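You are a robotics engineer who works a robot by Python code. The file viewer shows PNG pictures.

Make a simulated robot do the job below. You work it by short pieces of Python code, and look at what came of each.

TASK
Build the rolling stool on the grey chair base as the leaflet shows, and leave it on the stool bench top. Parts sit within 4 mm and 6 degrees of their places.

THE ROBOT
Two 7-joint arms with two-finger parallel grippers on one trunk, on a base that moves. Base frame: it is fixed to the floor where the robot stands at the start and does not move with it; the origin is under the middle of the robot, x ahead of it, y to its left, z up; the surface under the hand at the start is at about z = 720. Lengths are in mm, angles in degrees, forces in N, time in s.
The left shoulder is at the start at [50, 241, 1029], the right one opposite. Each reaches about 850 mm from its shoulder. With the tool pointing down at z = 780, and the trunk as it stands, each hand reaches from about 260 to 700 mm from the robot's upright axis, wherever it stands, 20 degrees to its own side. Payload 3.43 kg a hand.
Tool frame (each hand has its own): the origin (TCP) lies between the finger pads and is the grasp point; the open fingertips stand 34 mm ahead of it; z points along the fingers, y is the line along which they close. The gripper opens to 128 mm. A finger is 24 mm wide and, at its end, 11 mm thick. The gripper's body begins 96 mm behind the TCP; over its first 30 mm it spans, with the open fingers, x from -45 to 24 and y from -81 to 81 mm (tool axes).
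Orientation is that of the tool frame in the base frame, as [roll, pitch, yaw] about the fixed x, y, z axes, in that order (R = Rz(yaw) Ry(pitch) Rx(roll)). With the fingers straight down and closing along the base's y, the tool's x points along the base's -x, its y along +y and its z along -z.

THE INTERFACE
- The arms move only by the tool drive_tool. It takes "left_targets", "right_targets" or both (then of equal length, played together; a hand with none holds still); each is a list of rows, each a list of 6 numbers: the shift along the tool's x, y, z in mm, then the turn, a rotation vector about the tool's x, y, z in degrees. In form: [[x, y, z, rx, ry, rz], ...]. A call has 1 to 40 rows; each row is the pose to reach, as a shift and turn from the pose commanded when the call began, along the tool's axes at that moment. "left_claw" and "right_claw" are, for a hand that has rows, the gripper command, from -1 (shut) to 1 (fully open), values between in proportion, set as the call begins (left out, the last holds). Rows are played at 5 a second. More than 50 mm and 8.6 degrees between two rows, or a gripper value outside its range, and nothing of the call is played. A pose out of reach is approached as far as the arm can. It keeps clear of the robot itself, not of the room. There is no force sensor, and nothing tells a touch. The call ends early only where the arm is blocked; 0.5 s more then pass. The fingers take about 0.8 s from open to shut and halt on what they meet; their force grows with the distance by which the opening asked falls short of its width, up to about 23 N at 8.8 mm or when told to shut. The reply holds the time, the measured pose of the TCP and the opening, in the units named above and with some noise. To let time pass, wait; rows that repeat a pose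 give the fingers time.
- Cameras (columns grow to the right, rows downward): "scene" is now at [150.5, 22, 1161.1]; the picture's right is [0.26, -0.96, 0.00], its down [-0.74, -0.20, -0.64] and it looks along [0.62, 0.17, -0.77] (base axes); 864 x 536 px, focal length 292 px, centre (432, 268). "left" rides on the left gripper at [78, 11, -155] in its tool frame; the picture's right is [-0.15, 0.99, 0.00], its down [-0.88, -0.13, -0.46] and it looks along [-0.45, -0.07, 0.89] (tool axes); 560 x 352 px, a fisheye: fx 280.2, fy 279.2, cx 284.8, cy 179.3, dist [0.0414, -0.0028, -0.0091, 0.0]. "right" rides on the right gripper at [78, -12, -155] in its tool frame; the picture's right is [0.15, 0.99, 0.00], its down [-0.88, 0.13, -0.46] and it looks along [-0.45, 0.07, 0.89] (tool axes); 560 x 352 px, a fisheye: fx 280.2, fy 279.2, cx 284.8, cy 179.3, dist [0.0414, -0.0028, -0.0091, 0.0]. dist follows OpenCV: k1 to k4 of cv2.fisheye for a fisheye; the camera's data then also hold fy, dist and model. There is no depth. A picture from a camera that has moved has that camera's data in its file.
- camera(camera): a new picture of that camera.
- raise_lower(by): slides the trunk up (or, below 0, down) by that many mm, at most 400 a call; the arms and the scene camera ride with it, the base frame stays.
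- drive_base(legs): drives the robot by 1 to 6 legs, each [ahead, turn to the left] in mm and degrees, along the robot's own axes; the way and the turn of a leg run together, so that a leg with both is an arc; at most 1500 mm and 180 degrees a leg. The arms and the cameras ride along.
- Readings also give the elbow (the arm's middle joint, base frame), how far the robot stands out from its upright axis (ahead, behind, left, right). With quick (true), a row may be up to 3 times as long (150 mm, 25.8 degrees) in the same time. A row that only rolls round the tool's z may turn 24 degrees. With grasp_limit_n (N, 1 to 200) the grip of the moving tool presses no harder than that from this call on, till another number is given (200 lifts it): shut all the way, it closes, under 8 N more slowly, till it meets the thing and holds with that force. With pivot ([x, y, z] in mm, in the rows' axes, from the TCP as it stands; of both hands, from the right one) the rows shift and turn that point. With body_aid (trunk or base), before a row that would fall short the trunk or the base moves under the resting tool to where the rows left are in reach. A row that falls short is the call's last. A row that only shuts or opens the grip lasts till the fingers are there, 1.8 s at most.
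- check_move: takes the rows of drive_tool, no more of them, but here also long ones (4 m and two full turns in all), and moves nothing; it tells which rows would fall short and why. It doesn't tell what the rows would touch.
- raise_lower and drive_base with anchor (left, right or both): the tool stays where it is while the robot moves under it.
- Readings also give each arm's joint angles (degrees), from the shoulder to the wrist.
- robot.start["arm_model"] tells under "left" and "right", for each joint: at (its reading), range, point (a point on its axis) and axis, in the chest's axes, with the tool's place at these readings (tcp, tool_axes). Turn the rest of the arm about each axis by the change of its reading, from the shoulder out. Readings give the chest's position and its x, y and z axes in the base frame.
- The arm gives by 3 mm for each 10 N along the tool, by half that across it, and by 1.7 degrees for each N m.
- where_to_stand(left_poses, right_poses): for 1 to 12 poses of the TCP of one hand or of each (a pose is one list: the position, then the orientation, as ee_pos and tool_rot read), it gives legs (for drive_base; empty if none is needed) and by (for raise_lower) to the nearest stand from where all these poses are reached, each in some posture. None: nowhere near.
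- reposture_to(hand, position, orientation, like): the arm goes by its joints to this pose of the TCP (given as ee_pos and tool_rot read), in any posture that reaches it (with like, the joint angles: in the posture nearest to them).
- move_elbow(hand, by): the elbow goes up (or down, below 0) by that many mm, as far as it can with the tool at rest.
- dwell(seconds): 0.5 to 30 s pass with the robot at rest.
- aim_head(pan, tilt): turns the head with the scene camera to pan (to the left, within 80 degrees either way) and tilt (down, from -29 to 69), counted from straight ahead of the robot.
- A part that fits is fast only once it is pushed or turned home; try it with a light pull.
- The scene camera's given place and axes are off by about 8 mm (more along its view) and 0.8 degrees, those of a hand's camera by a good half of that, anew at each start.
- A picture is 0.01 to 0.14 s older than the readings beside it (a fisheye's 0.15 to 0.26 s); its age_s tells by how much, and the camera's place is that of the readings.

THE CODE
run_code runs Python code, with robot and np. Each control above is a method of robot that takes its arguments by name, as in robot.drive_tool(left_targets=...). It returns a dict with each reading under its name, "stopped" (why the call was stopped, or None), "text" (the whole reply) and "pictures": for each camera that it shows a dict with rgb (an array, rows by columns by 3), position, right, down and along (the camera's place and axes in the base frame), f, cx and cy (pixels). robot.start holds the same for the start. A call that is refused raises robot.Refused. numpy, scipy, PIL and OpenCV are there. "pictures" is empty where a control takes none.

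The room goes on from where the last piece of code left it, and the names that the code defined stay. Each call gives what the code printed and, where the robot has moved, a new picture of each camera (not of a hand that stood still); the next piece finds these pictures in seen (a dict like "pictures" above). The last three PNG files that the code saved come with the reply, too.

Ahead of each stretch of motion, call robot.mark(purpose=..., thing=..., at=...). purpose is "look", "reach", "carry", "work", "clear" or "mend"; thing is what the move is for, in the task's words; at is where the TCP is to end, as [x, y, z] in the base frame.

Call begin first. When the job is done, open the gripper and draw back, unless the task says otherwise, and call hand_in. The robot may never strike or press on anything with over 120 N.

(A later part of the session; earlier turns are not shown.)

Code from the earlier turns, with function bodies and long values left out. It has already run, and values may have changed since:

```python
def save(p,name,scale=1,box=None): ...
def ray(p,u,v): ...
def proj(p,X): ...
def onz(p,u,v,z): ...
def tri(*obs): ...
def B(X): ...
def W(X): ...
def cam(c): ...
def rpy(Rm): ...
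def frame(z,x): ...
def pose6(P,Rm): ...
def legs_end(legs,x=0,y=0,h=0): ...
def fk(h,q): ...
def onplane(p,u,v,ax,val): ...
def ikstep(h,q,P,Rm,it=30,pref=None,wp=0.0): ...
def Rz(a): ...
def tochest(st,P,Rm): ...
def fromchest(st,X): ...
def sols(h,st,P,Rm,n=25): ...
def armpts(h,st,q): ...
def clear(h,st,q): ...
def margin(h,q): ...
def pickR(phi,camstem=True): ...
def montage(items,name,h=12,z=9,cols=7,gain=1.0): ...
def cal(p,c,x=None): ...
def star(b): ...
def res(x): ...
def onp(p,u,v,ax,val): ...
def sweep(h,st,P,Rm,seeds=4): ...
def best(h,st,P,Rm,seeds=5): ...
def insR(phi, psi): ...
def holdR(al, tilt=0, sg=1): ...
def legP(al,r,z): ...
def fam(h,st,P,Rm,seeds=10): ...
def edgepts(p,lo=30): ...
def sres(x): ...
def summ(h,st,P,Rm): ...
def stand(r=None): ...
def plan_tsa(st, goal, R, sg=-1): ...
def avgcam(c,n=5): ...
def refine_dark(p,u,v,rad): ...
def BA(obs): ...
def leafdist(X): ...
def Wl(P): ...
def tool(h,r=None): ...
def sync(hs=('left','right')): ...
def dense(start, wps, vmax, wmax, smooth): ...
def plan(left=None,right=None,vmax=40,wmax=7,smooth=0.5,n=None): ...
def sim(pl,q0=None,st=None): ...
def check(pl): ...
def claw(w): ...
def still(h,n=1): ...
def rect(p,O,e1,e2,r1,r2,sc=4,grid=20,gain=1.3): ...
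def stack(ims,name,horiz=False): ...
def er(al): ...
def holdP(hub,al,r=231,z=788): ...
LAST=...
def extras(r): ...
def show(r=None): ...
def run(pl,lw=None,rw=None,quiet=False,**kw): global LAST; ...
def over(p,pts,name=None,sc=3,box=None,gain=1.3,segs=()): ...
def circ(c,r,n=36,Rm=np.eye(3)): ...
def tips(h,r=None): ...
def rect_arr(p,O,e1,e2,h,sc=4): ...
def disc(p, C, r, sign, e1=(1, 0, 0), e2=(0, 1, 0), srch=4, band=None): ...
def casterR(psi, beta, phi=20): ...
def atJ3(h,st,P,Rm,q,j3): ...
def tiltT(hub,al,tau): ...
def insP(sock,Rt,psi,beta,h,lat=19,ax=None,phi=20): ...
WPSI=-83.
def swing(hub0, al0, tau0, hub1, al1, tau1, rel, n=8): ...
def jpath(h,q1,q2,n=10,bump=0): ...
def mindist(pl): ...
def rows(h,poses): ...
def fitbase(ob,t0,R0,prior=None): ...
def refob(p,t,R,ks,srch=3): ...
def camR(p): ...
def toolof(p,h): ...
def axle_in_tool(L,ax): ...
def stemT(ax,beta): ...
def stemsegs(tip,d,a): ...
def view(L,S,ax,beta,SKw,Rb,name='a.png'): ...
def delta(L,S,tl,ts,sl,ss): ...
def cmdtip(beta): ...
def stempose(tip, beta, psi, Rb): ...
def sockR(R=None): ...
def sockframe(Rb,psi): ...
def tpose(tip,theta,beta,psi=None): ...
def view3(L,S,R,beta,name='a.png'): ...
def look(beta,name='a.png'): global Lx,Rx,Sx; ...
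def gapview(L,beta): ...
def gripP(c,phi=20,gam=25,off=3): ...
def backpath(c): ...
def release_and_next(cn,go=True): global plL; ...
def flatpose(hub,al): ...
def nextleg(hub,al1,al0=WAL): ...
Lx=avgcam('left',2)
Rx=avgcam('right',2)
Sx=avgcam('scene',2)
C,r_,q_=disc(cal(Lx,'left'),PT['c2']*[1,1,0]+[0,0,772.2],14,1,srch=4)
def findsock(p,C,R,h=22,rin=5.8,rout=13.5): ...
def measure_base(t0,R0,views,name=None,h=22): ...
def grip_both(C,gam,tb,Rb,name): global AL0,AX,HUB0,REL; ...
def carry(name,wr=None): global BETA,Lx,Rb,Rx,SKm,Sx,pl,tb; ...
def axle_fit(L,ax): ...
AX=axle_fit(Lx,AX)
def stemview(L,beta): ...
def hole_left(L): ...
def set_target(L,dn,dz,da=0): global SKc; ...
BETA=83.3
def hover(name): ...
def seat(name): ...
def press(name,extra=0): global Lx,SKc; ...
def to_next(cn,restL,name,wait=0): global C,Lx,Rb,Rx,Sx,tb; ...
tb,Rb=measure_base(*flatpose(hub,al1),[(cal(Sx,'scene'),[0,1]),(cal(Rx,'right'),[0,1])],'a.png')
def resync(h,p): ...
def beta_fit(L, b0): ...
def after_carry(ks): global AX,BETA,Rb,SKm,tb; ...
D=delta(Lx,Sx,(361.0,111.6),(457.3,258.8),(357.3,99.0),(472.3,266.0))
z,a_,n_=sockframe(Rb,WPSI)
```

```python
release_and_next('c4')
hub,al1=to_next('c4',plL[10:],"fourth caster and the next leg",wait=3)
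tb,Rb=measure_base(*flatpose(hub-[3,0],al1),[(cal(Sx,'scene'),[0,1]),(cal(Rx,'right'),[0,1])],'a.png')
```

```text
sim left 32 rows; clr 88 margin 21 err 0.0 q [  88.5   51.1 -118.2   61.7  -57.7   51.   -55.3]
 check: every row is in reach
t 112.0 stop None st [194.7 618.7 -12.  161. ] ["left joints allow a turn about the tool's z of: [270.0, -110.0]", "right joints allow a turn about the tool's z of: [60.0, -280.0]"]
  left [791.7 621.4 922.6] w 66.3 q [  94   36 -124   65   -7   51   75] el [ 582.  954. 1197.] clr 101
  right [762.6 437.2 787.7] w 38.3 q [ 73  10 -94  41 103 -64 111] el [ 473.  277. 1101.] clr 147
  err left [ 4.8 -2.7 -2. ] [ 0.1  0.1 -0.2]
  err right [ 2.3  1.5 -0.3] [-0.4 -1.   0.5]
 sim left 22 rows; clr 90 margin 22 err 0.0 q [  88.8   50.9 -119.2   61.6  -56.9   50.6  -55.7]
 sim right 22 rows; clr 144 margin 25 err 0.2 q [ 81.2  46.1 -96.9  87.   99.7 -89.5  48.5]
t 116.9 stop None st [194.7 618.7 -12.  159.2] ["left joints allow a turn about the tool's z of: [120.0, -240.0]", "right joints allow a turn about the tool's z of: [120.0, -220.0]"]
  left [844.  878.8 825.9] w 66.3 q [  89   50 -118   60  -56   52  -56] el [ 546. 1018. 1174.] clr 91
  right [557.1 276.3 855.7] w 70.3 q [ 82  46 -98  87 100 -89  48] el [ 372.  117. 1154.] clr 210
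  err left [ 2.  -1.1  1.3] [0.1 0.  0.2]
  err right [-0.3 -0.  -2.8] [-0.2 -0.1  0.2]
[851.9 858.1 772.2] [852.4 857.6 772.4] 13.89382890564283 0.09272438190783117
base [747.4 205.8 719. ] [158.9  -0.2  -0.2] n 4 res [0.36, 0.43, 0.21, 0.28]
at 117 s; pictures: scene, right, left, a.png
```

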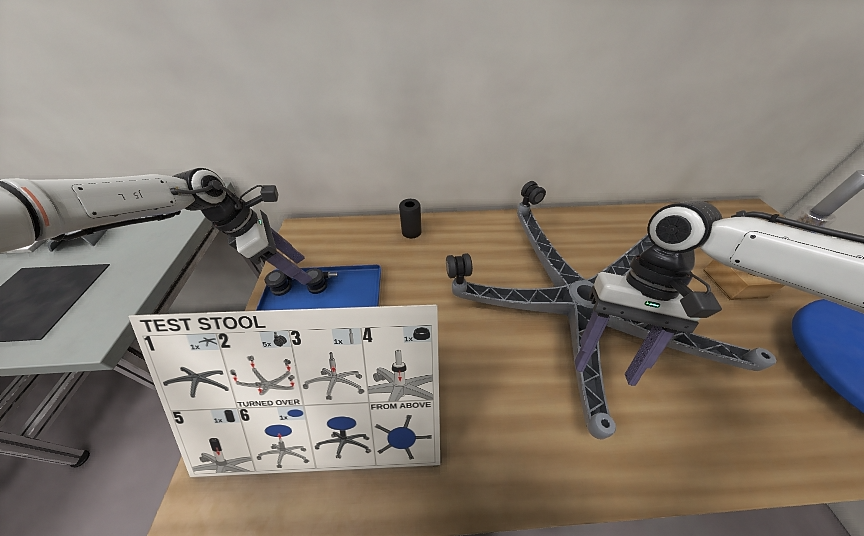

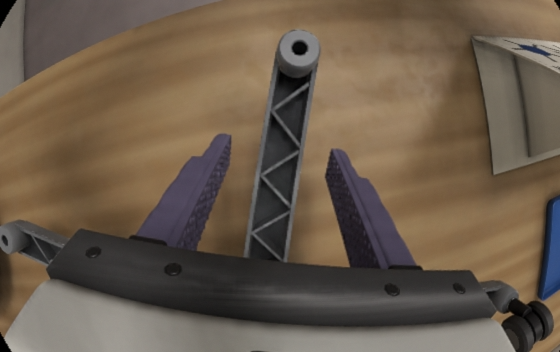

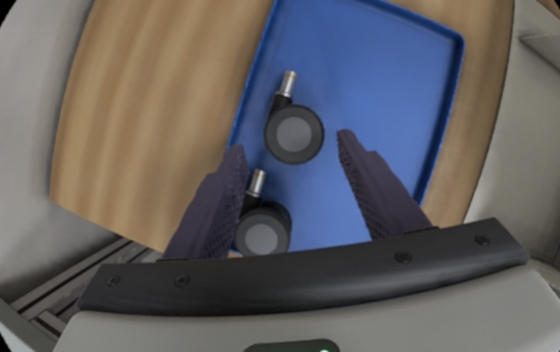

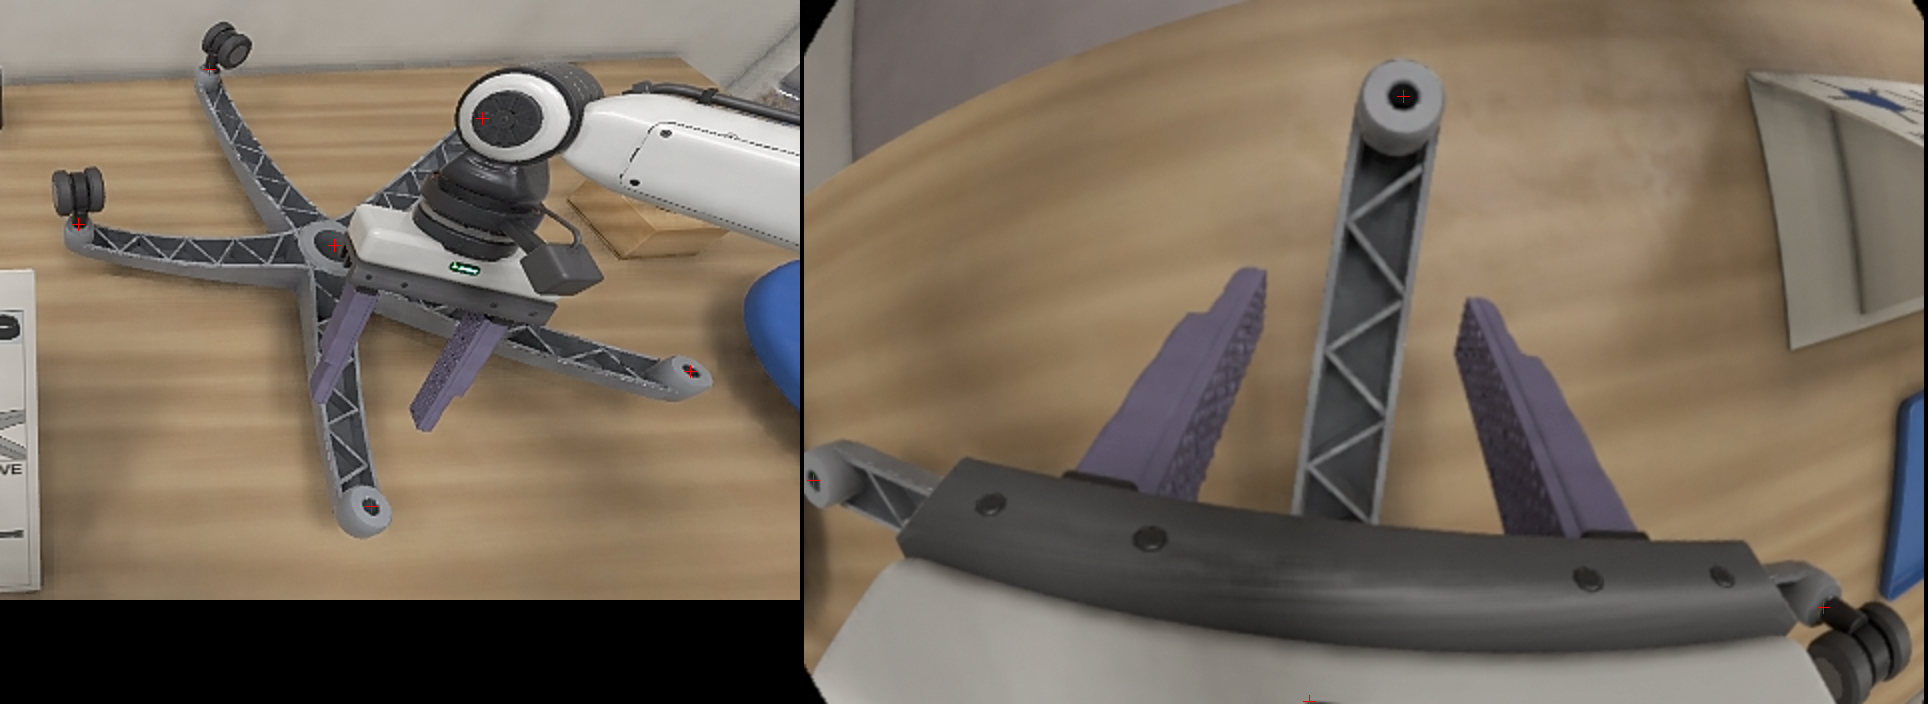

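```python
grip_both(C,25,tb,Rb,"fourth caster and the next leg")
assert 48<LAST['left_grip_width']<51 and abs(AX[0]+4)<4 and 35<LAST['right_grip_width']<40
WH=np.array([724.,206.]);carry("fourth caster");after_carry([0,1,'hub'])
```

```text
t 120.0 stop None st [194.7 618.7 -12.  159. ] ["left joints allow a turn about the tool's z of: [110.0, -240.0]", "right joints allow a turn about the tool's z of: [120.0, -220.0]"]
  left [848.8 858.6 762.8] w 49.4 q [  79   43 -116   50  -54   48  -61] el [ 559.  990. 1135.] clr 52
  right [531.5 288.3 789.7] w 37.8 q [  76   46 -102   88   97  -80   50] el [ 366.  124. 1126.] clr 198
  err left [-2.  -1.7 -0.7] [-0.1  0.  -0.1]
  err right [ 0.3 -0.7  0.7] [ 0.   0.1 -0.2]
axle [-2.8  0.  15. ] -> [-3.9  0.6 14.6] 13.890992568125322 0.07833563277902567
 sim left 32 rows; clr 58 margin 21 err 0.2 q [  92.3   27.2 -125.7   66.1   16.3   50.5  128.9]
 sim right 32 rows; clr 99 margin 35 err 0.3 q [ 74.4  20.2 -89.3  50.5 110.9 -65.5 107.4]
every row is in reach beta 79.5185977482156
t 126.7 stop None st [194.7 618.7 -12.  159.1] ["left joints allow a turn about the tool's z of: [340.0, -50.0]", "right joints allow a turn about the tool's z of: [70.0, -280.0]"]
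  left [752.9 516.6 960.1] w 49.4 q [  92   26 -127   65   18   51  128] el [ 597.  902. 1189.] clr 72
  right [754.7 419.9 834.1] w 38.9 q [ 74  19 -88  48 111 -66 105] el [ 454.  230. 1107.] clr 162
  err left [-1.8 -1.2 -2.1] [-0.2 -0.  -0.3]
  err right [0.7 0.  0.3] [ 0.1 -0.5  1.4]
base [750.8 203.2 725.1] [88.9 -9.8  0.5] n 4 res [0.14, 0.05, 0.04, 0.04]
AX [-3.3  0.6 13.8] beta 79.5185977482156 (np.float64(80.45131280254151), np.float64(0.25)) hole (np.float64(0.75), np.float64(2.5), np.float32(36.739864))
box (np.int64(320), np.int64(64), np.int64(404), np.int64(148)) tip px [361.9 112.1] sock px [362.5 100.2]
box (np.int64(444), np.int64(243), np.int64(486), np.int64(285)) tip px [457.1 260.9] sock px [472.8 267.6]
tip [757.8 513.4 899. ] sock [756.9 479.9 877.5] delta in leg frame [-36.6   0.1 -15.4] stem dir [  2.9 -20.9]
at 127 s; pictures: scene, right, left, c.png, b.png, a.png
```

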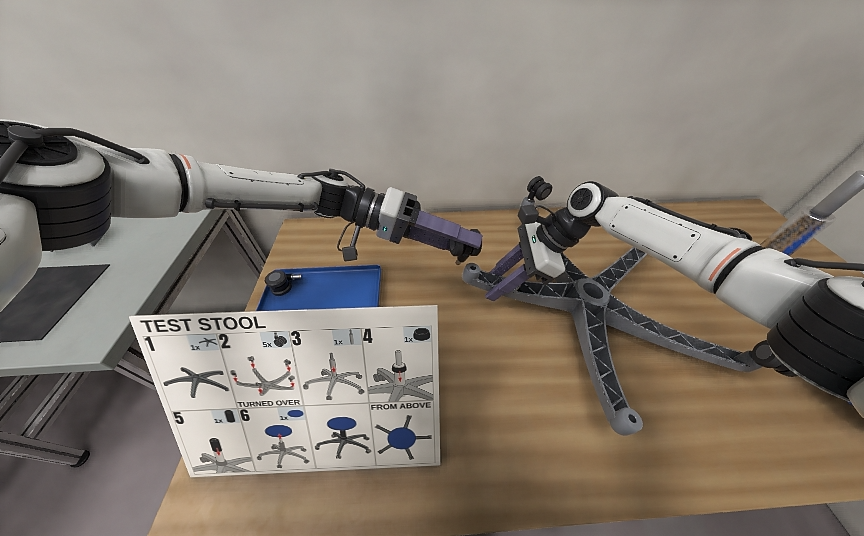

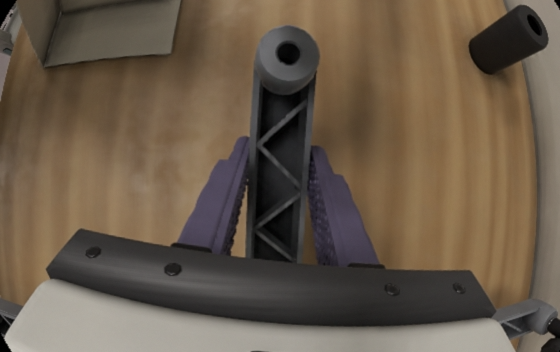

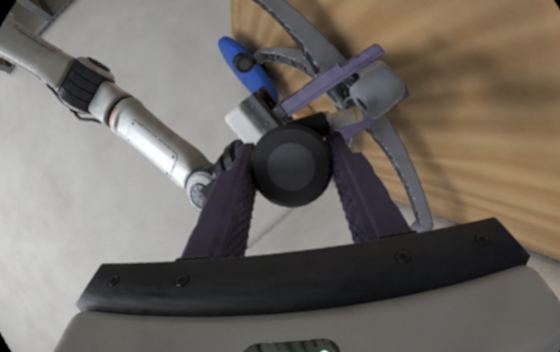

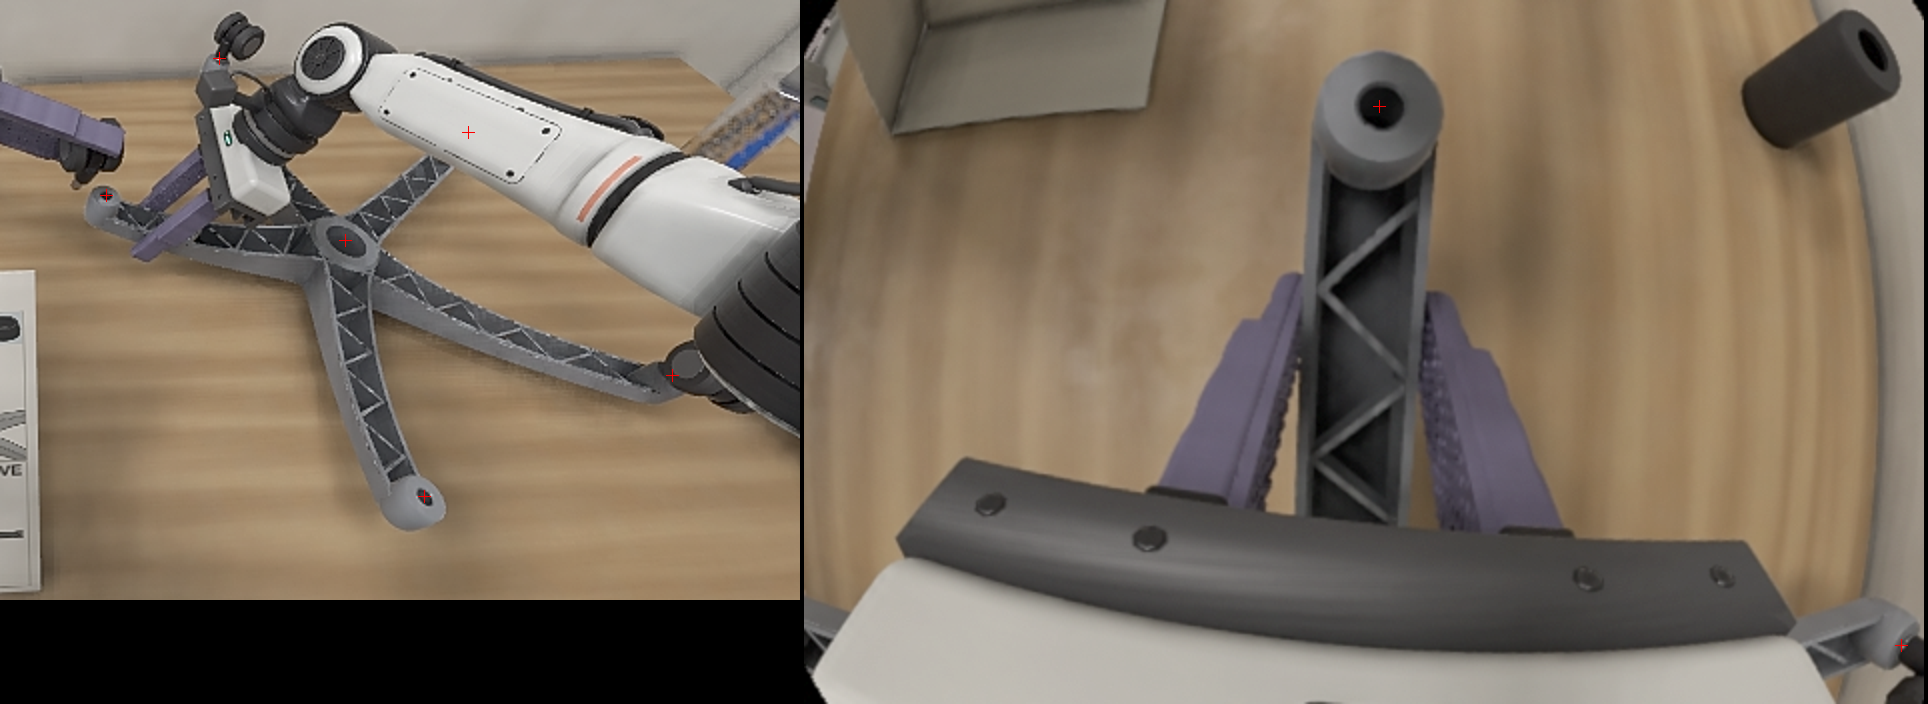

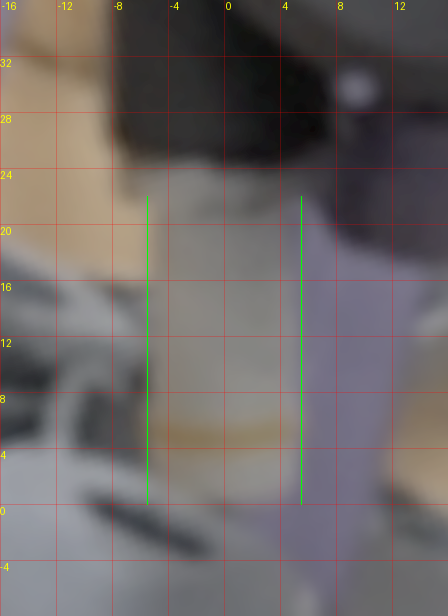

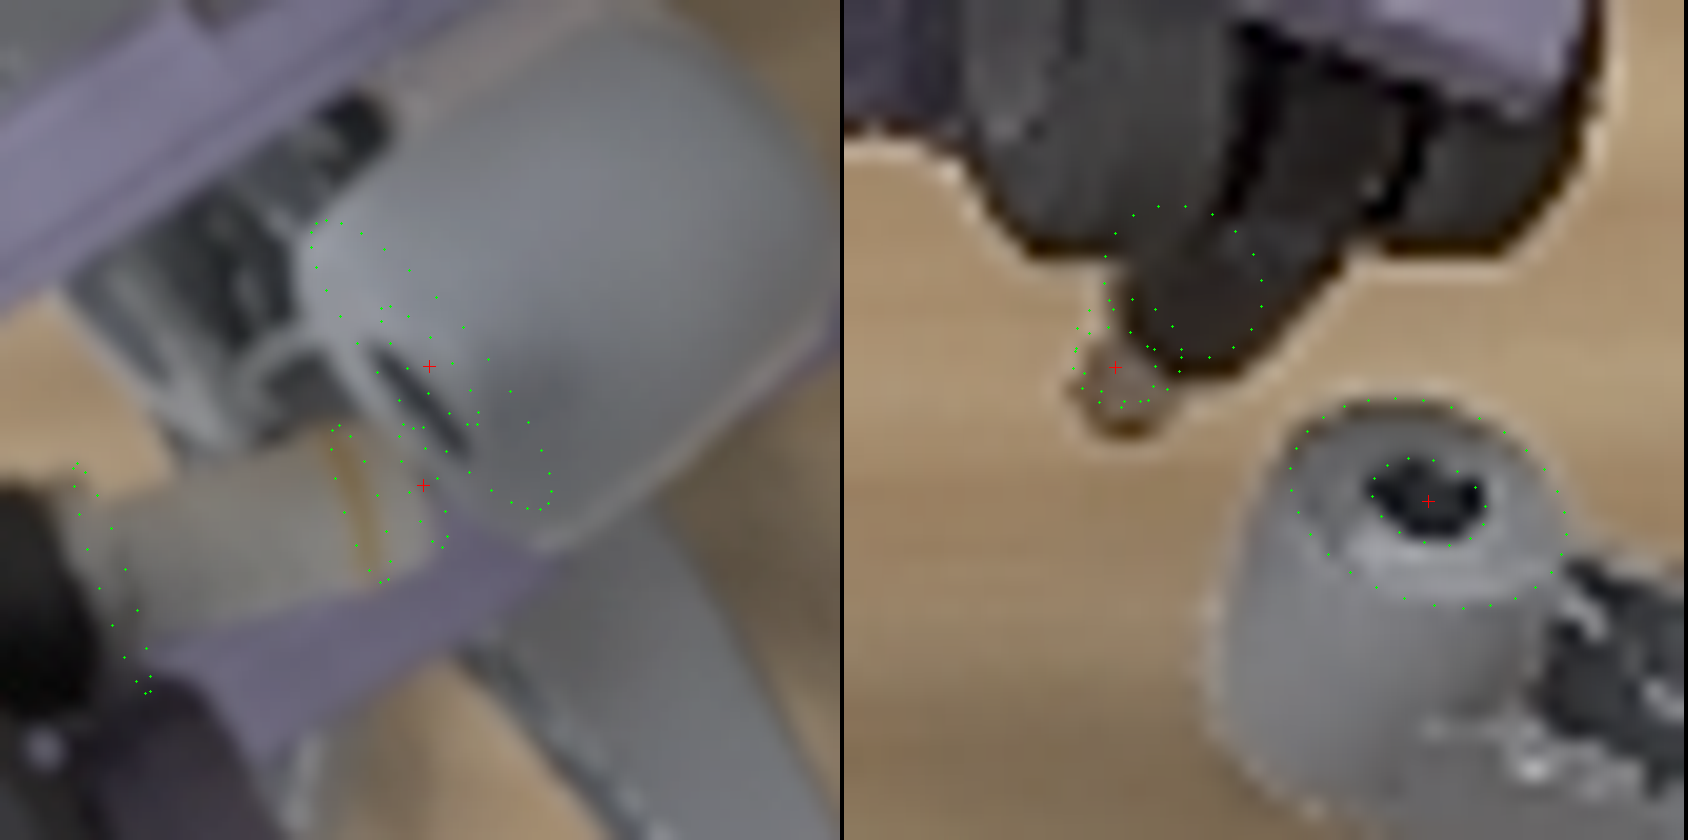

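```python
D=delta(Lx,Sx,(361.6,112.2),(457.7,261.6),(361.4,103.4),(472.7,267.5))
SKc=cmdtip(BETA)+D-0.5*sockframe(Rb,WPSI)[1]
hover("fourth caster")
```

```text
tip [757.8 511.9 898.4] 0.59 sock [758.1 479.7 879.7] 1.05 delta leg [-34.9  -1.  -13. ]
t 128.2 stop None st [194.7 618.7 -12.  159.1] ["left joints allow a turn about the tool's z of: [340.0, -50.0]"]
  left [757.2 483.9 947.3] w 49.4 q [  89   20 -126   58   19   53  131] el [ 598.  871. 1173.] clr 75
  right [754.8 419.8 834.2] w 38.9 q [ 74  19 -88  48 111 -66 105] el [ 454.  230. 1107.] clr 162
  err left [-1.2 -1.9 -0.3] [ 0.4  0.  -0.1]
box (322, 66, 406, 150) tip px [361.9 112.1] sock px [368.2 104.7]
box (456, 249, 490, 283) tip px [472.5 264.7] sock px [472.7 267.6]
box (240, 2, 336, 98) tip px [291.4  44. ] sock px [287.4  52.9]
model tip-sock: along axle -2.1 inner 1.4 up 7.3
(np.float64(1.25), np.float64(1.75), np.float32(33.177887))
at 128 s; pictures: scene, left, a.png
```

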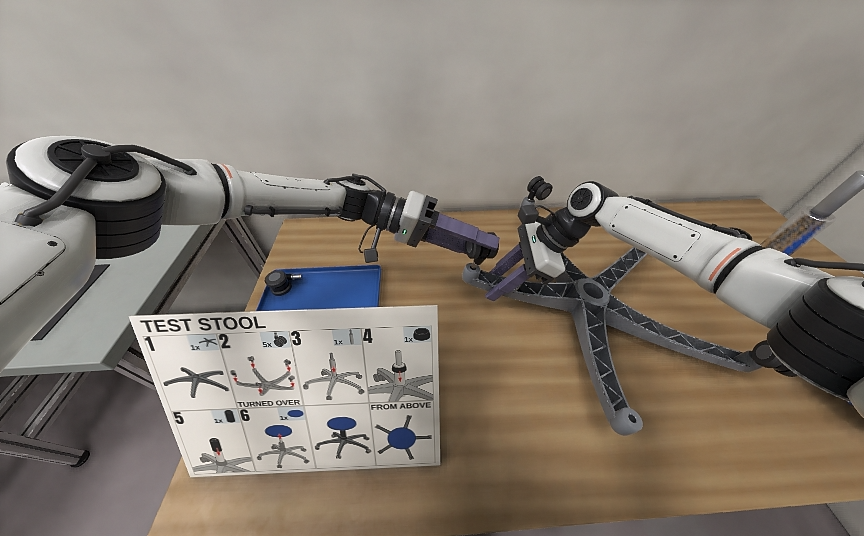

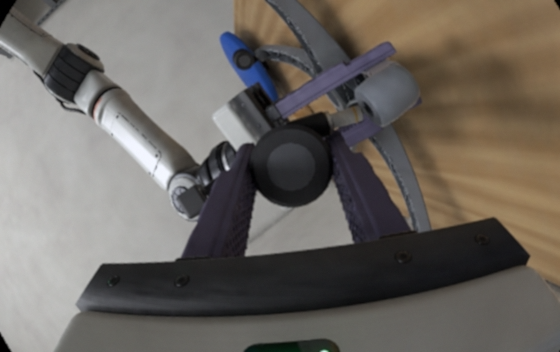

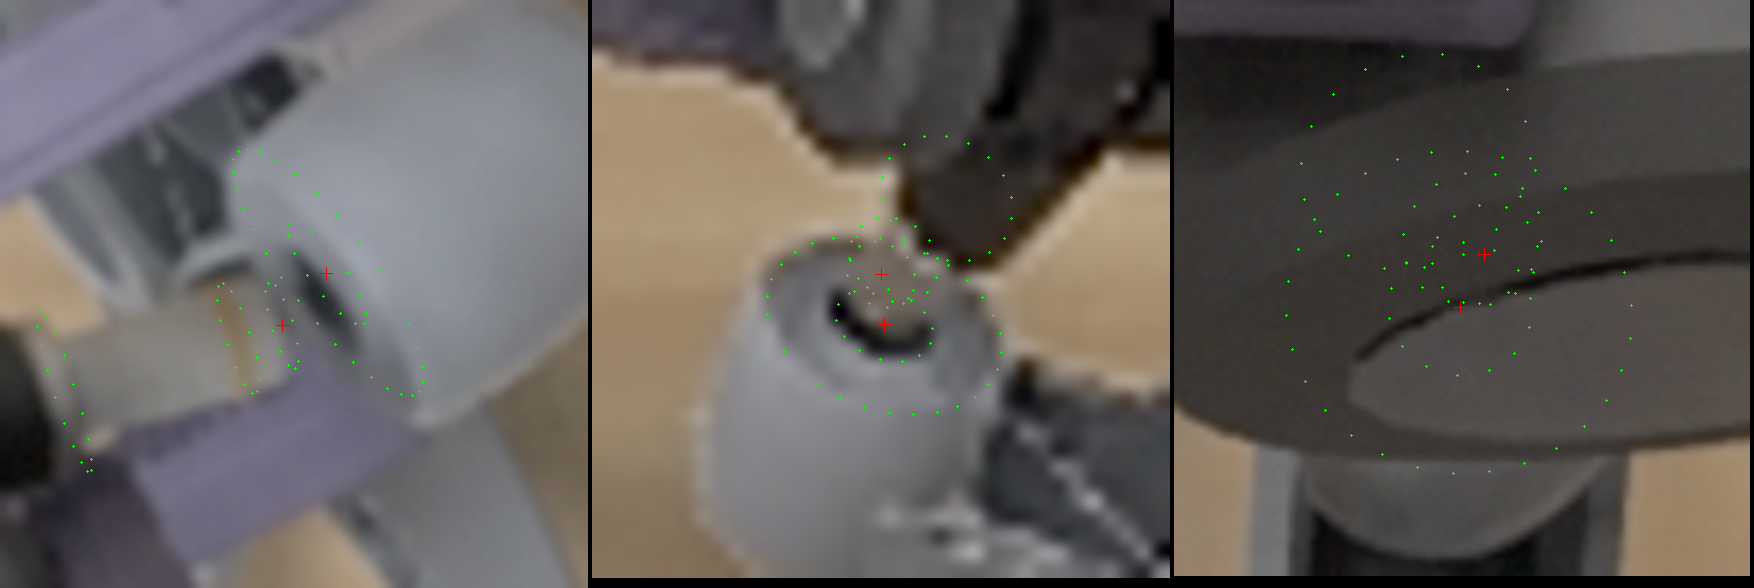

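```python
z,a_,n_=sockframe(Rb,WPSI)
SKc=cmdtip(BETA)-z*5.8-n_*0.15-a_*0.4
seat("fourth caster")
```

```text
t 130.8 stop None st [194.7 618.7 -12.  159.1] ["left joints allow a turn about the tool's z of: [320.0, -70.0]"]
  left [774.7 489.6 922.5] w 49.5 q [  88   21 -124   58   12   46  115] el [ 598.  873. 1168.] clr 91
  right [755.9 419.2 833. ] w 38.9 q [ 74  19 -88  48 111 -66 105] el [ 459.  231. 1108.] clr 162
  err left [-1.7 -3.  -1.1] [-0.   0.4 -0.3]
box (256, 60, 340, 144) tip px [311.2  78.8] sock px [301.5  97.3]
box (456, 249, 490, 283) tip px [470.4 272.5] sock px [472.8 267.6]
box (239, 2, 335, 98) tip px [281.6  57.6] sock px [286.2  52.5]
model tip-sock: along axle -1.7 inner -1.1 up -13.9
at 131 s; pictures: scene, left, a.png
```

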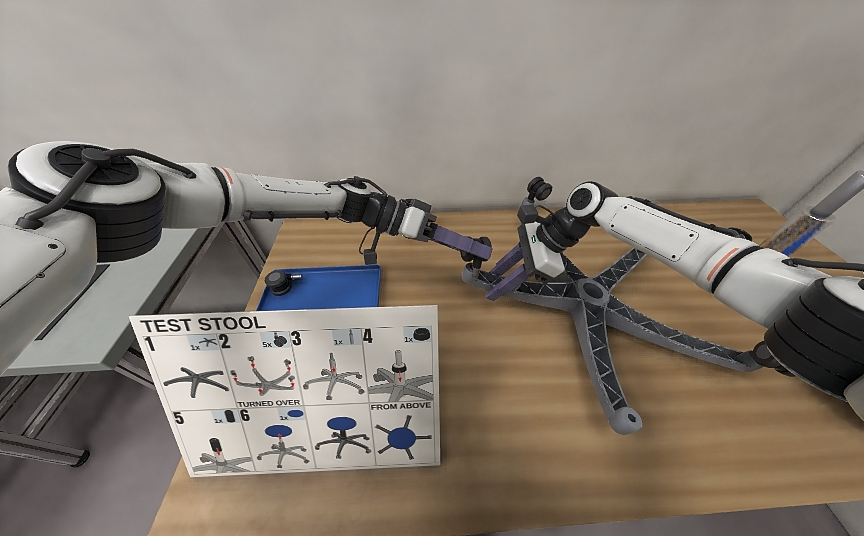

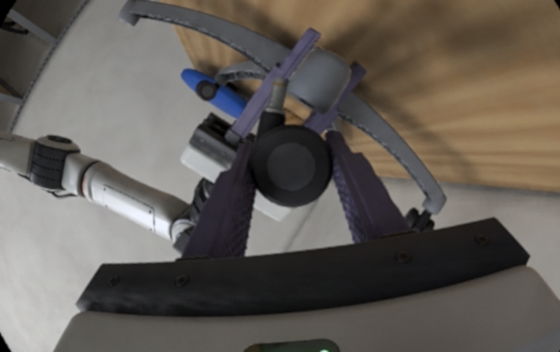

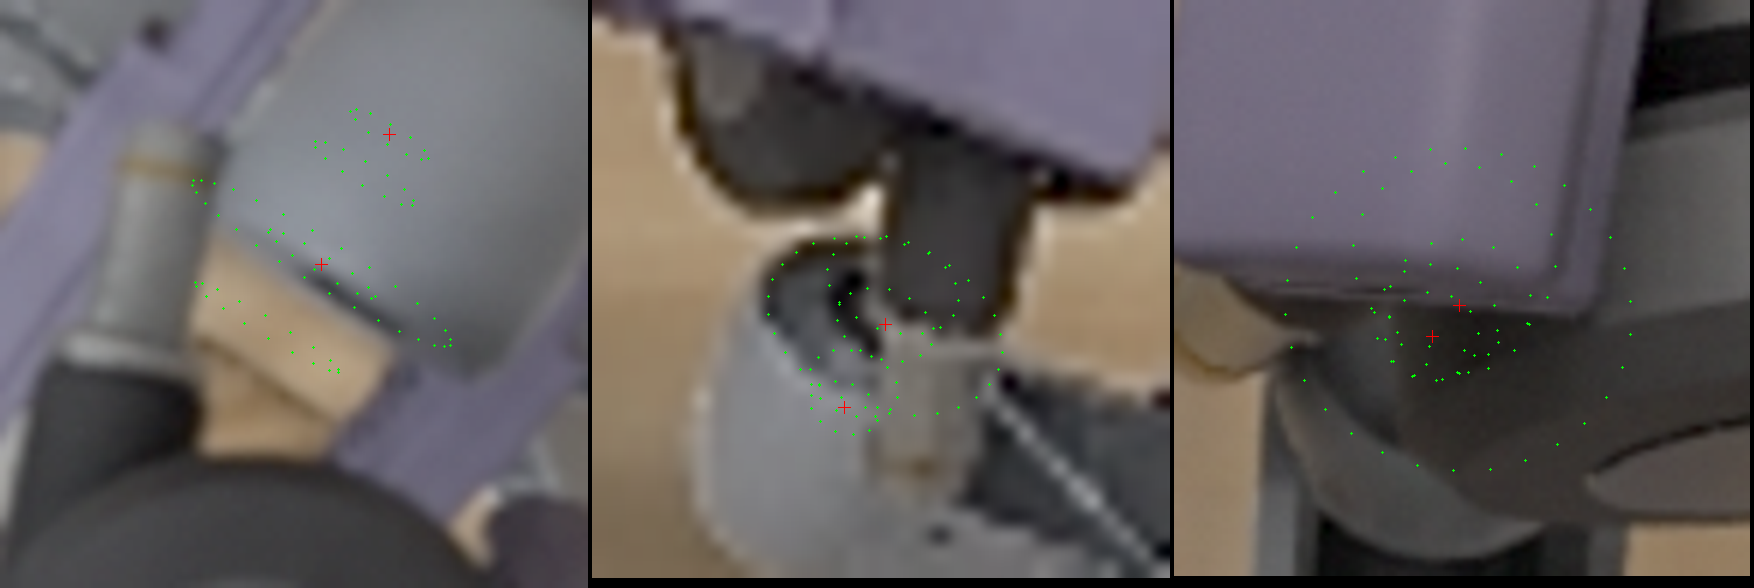

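```python
pl=plan(left=[tpose(SKc+z*6-n_*4,0,44),tpose(SKc+z*8+n_*1.5,19,BETA),tpose(SKc+z*3.5+n_*1.5,19,BETA)],vmax=10,wmax=6,smooth=.3)
robot.mark(purpose="mend",thing="fourth caster",at=Wl(pl['left'][-1][0]));run(pl);look(BETA);print(hole_left(Lx),axle_fit(Lx,AX),AX,beta_fit(Lx,BETA))
```

```text
t 132.4 stop None st [194.7 618.7 -12.  159.4] ["left joints allow a turn about the tool's z of: [330.0, -50.0]"]
  left [758.5 484.7 944. ] w 49.4 q [  88   20 -127   57   20   53  130] el [ 600.  868. 1170.] clr 76
  right [755.1 419.4 835. ] w 38.9 q [ 74  19 -88  48 111 -66 105] el [ 458.  232. 1107.] clr 162
  err left [-1.2 -2.  -1.4] [0.1 0.1 0. ]
box (316, 67, 400, 151) tip px [361.9 112.1] sock px [362.7 105.6]
box (456, 249, 490, 283) tip px [471.7 265.5] sock px [472.7 267.8]
box (239, 1, 335, 97) tip px [293.4  44.2] sock px [286.7  51.6]
model tip-sock: along axle -2.4 inner 3.2 up 3.8
(np.float64(2.5), np.float64(0.75), np.float32(41.97627)) [-2.9  0.6 14.1] [-3.3  0.6 13.8] (np.float64(80.73495527537855), np.float64(0.0))
at 132 s; pictures: scene, left, a.png
```

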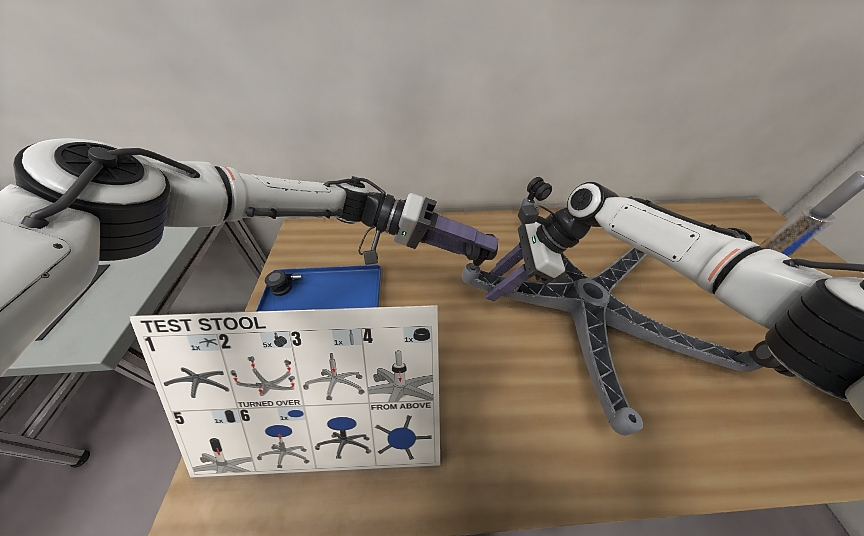

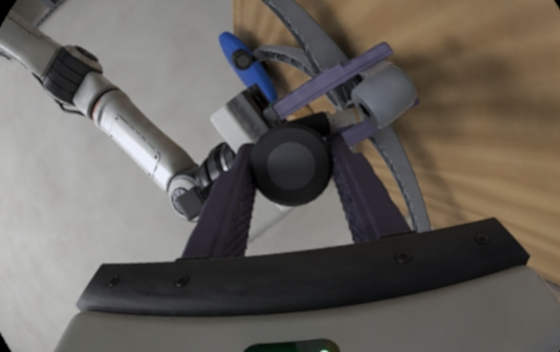

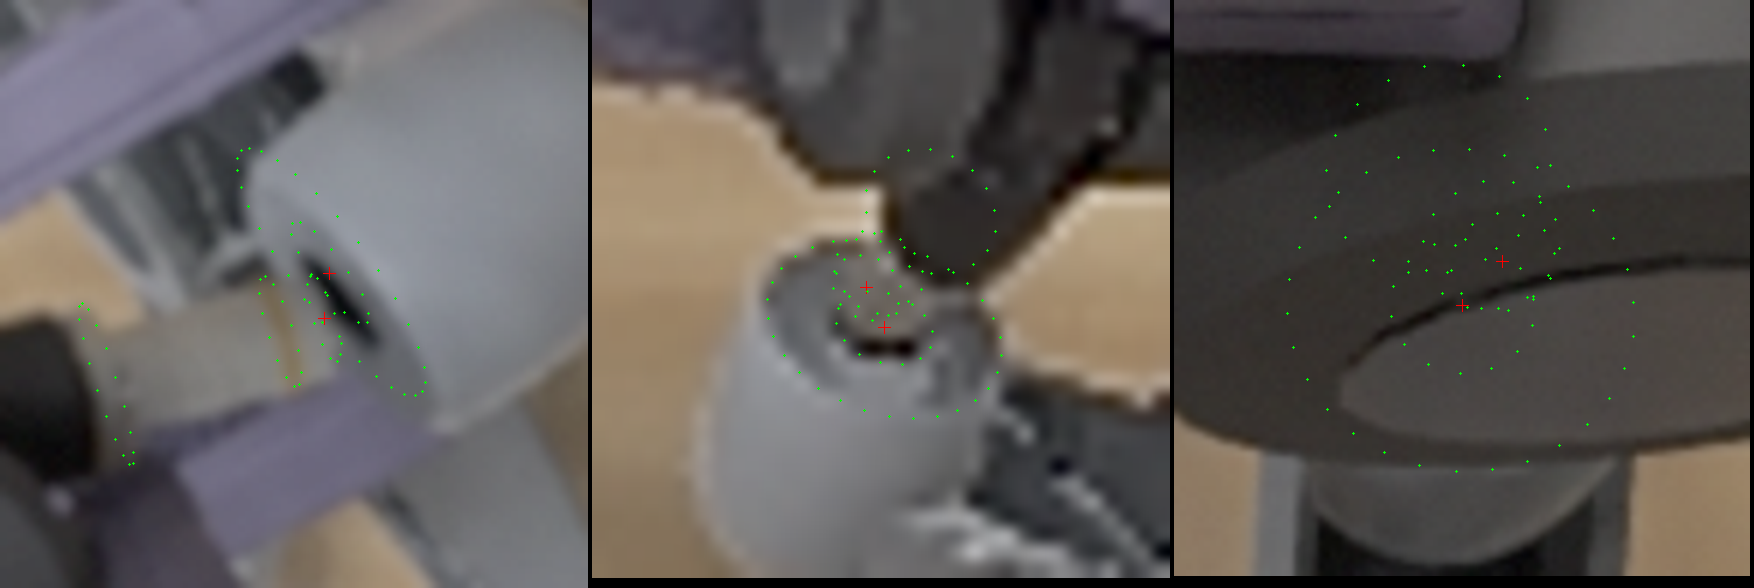

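```python
SKc=SKc+n_*0.8+z*0.3+a_*0.3
def seat1(name):
    z,a,n=sockframe(Rb,WPSI);pl=plan(left=[tpose(SKc-z*4+n*1.2,19,BETA)],vmax=3,smooth=.3)
    robot.mark(purpose="work",thing=name,at=Wl(pl['left'][-1][0]));run(pl);look(BETA)
seat1("fourth caster")
```

```text
t 133.4 stop None st [194.7 618.7 -12.  159.4] ["left joints allow a turn about the tool's z of: [330.0, -50.0]"]
  left [759.1 486.1 936.2] w 49.4 q [  88   20 -127   56   20   54  129] el [ 598.  868. 1167.] clr 75
  right [755.  419.6 834.6] w 38.9 q [ 74  19 -88  48 111 -66 105] el [ 458.  232. 1107.] clr 162
  err left [-1.1 -1.6 -2.1] [ 0.1  0.  -0.1]
box (308, 73, 392, 157) tip px [361.9 112.1] sock px [355.  111.5]
box (456, 249, 490, 283) tip px [471.1 267.8] sock px [472.7 267.8]
box (240, 1, 336, 97) tip px [292.1  49.9] sock px [287.2  51.5]
model tip-sock: along axle -1.7 inner 3.0 up -3.2
at 133 s; pictures: scene, left, a.png
```

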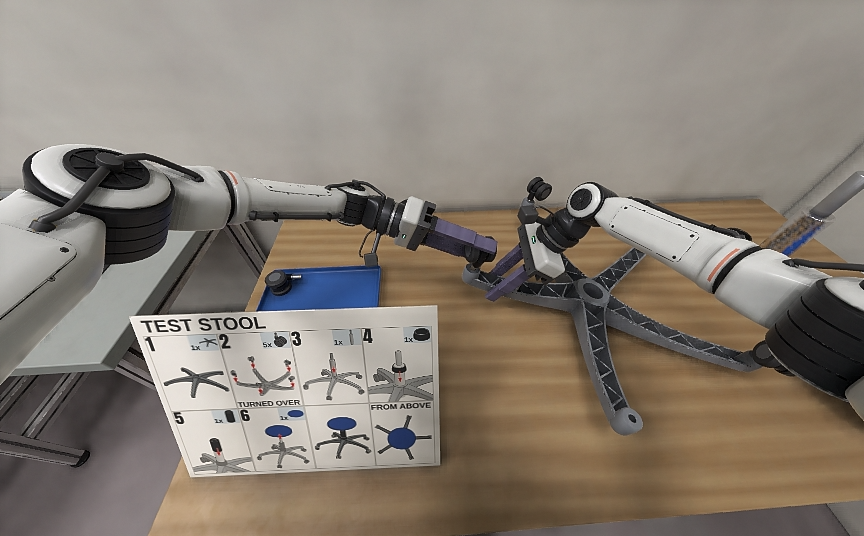

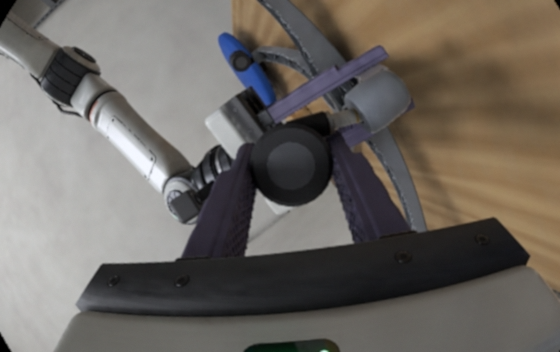

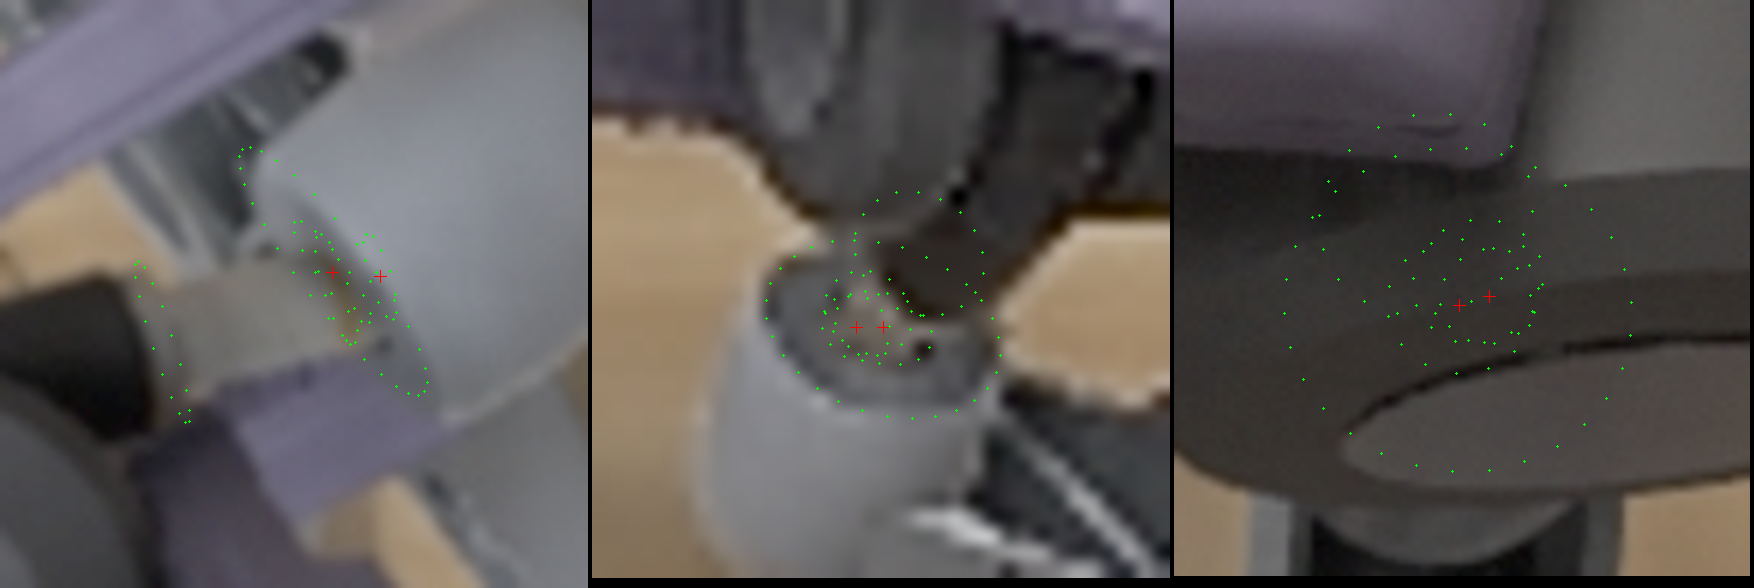

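```python
def seat2(name):
    z,a,n=sockframe(Rb,WPSI);b0=BETA-19;f=lambda t:b0+(40-b0)*t
    wp=[tpose(SKc-z*5+n*1,13,f(.1)+13),tpose(SKc-z*6.5+n*.7,7,f(.3)+7),tpose(SKc-z*9+n*.5,2,f(.5)+2),tpose(SKc-z*12+n*.3,0,f(.75)),tpose(SKc-z*16,0,40)]
    pl=plan(left=wp,vmax=4,wmax=3.5,smooth=.25)
    robot.mark(purpose="work",thing=name,at=Wl(pl['left'][-1][0]));run(pl);look(40)
seat2("fourth caster")
```

```text
t 135.5 stop None st [194.7 618.7 -12.  159.4] ["left joints allow a turn about the tool's z of: [320.0, -70.0]"]
  left [775.8 490.5 921.4] w 49.4 q [  88   20 -125   58   13   46  114] el [ 599.  868. 1170.] clr 91
  right [755.  419.6 834.7] w 38.9 q [ 74  19 -88  48 111 -66 105] el [ 458.  232. 1107.] clr 162
  err left [-1.4 -1.9 -2.5] [ 0.2 -0.   0.1]
box (252, 60, 336, 144) tip px [311.2  78.8] sock px [296.8  97.3]
box (456, 249, 490, 283) tip px [469.4 272.2] sock px [472.6 267.8]
box (240, 1, 336, 97) tip px [287.   56.2] sock px [287.1  51.5]
model tip-sock: along axle -2.3 inner 1.7 up -15.5
at 136 s; pictures: scene, left, a.png
```

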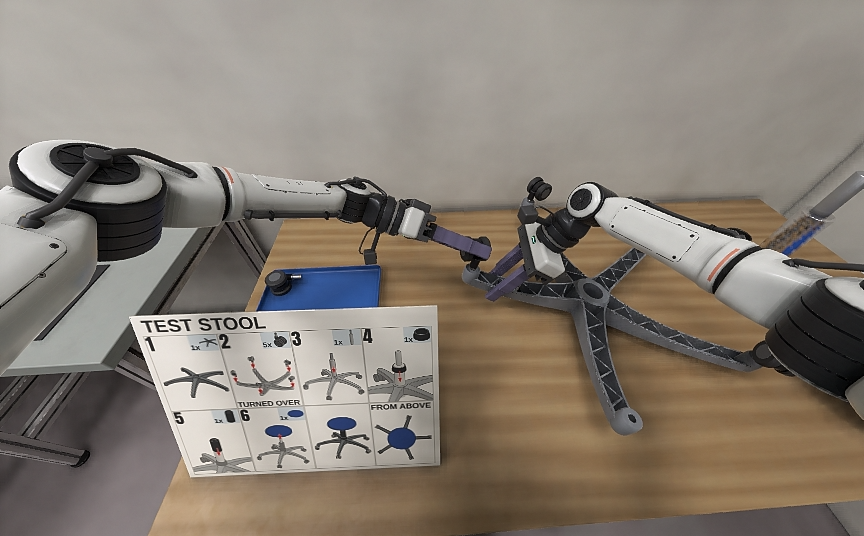

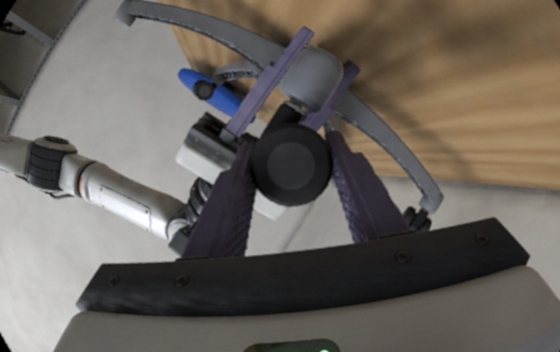

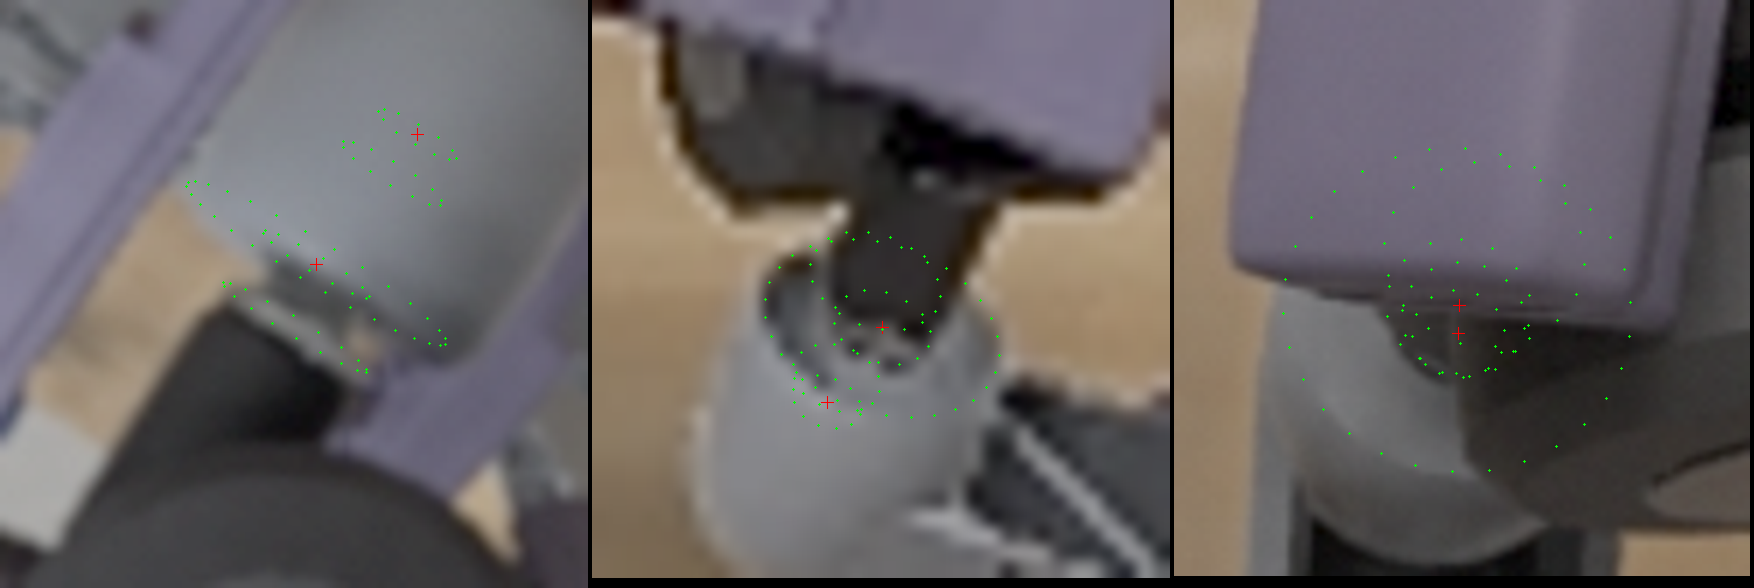

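```python
press("fourth caster",1.0)
```

```text
t 136.9 stop None st [194.7 618.7 -12.  159.4] ["left joints allow a turn about the tool's z of: [310.0, -70.0]"]
  left [776.6 492.2 909.7] w 49.4 q [  86   20 -124   55   14   48  112] el [ 599.  871. 1156.] clr 79
  right [752.7 420.4 826.6] w 39.2 q [ 74  18 -89  47 111 -67 105] el [ 455.  234. 1105.] clr 160
  err left [-0.5 -3.6  6. ] [-0.8  0.1 -0.3]
t 138.2 stop None st [194.7 618.8 -12.  159.4] ["left joints allow a turn about the tool's z of: [320.0, -70.0]"]
  left [776.4 488.8 919.6] w 49.4 q [  88   20 -125   56   12   48  114] el [ 601.  868. 1167.] clr 91
  right [753.  417.8 835.9] w 39.2 q [ 74  20 -88  49 111 -66 106] el [ 454.  224. 1109.] clr 162
  err left [-0.8 -3.5 -4.3] [ 0.6  0.2 -0.7]
at 138 s; pictures: scene, b.png
```

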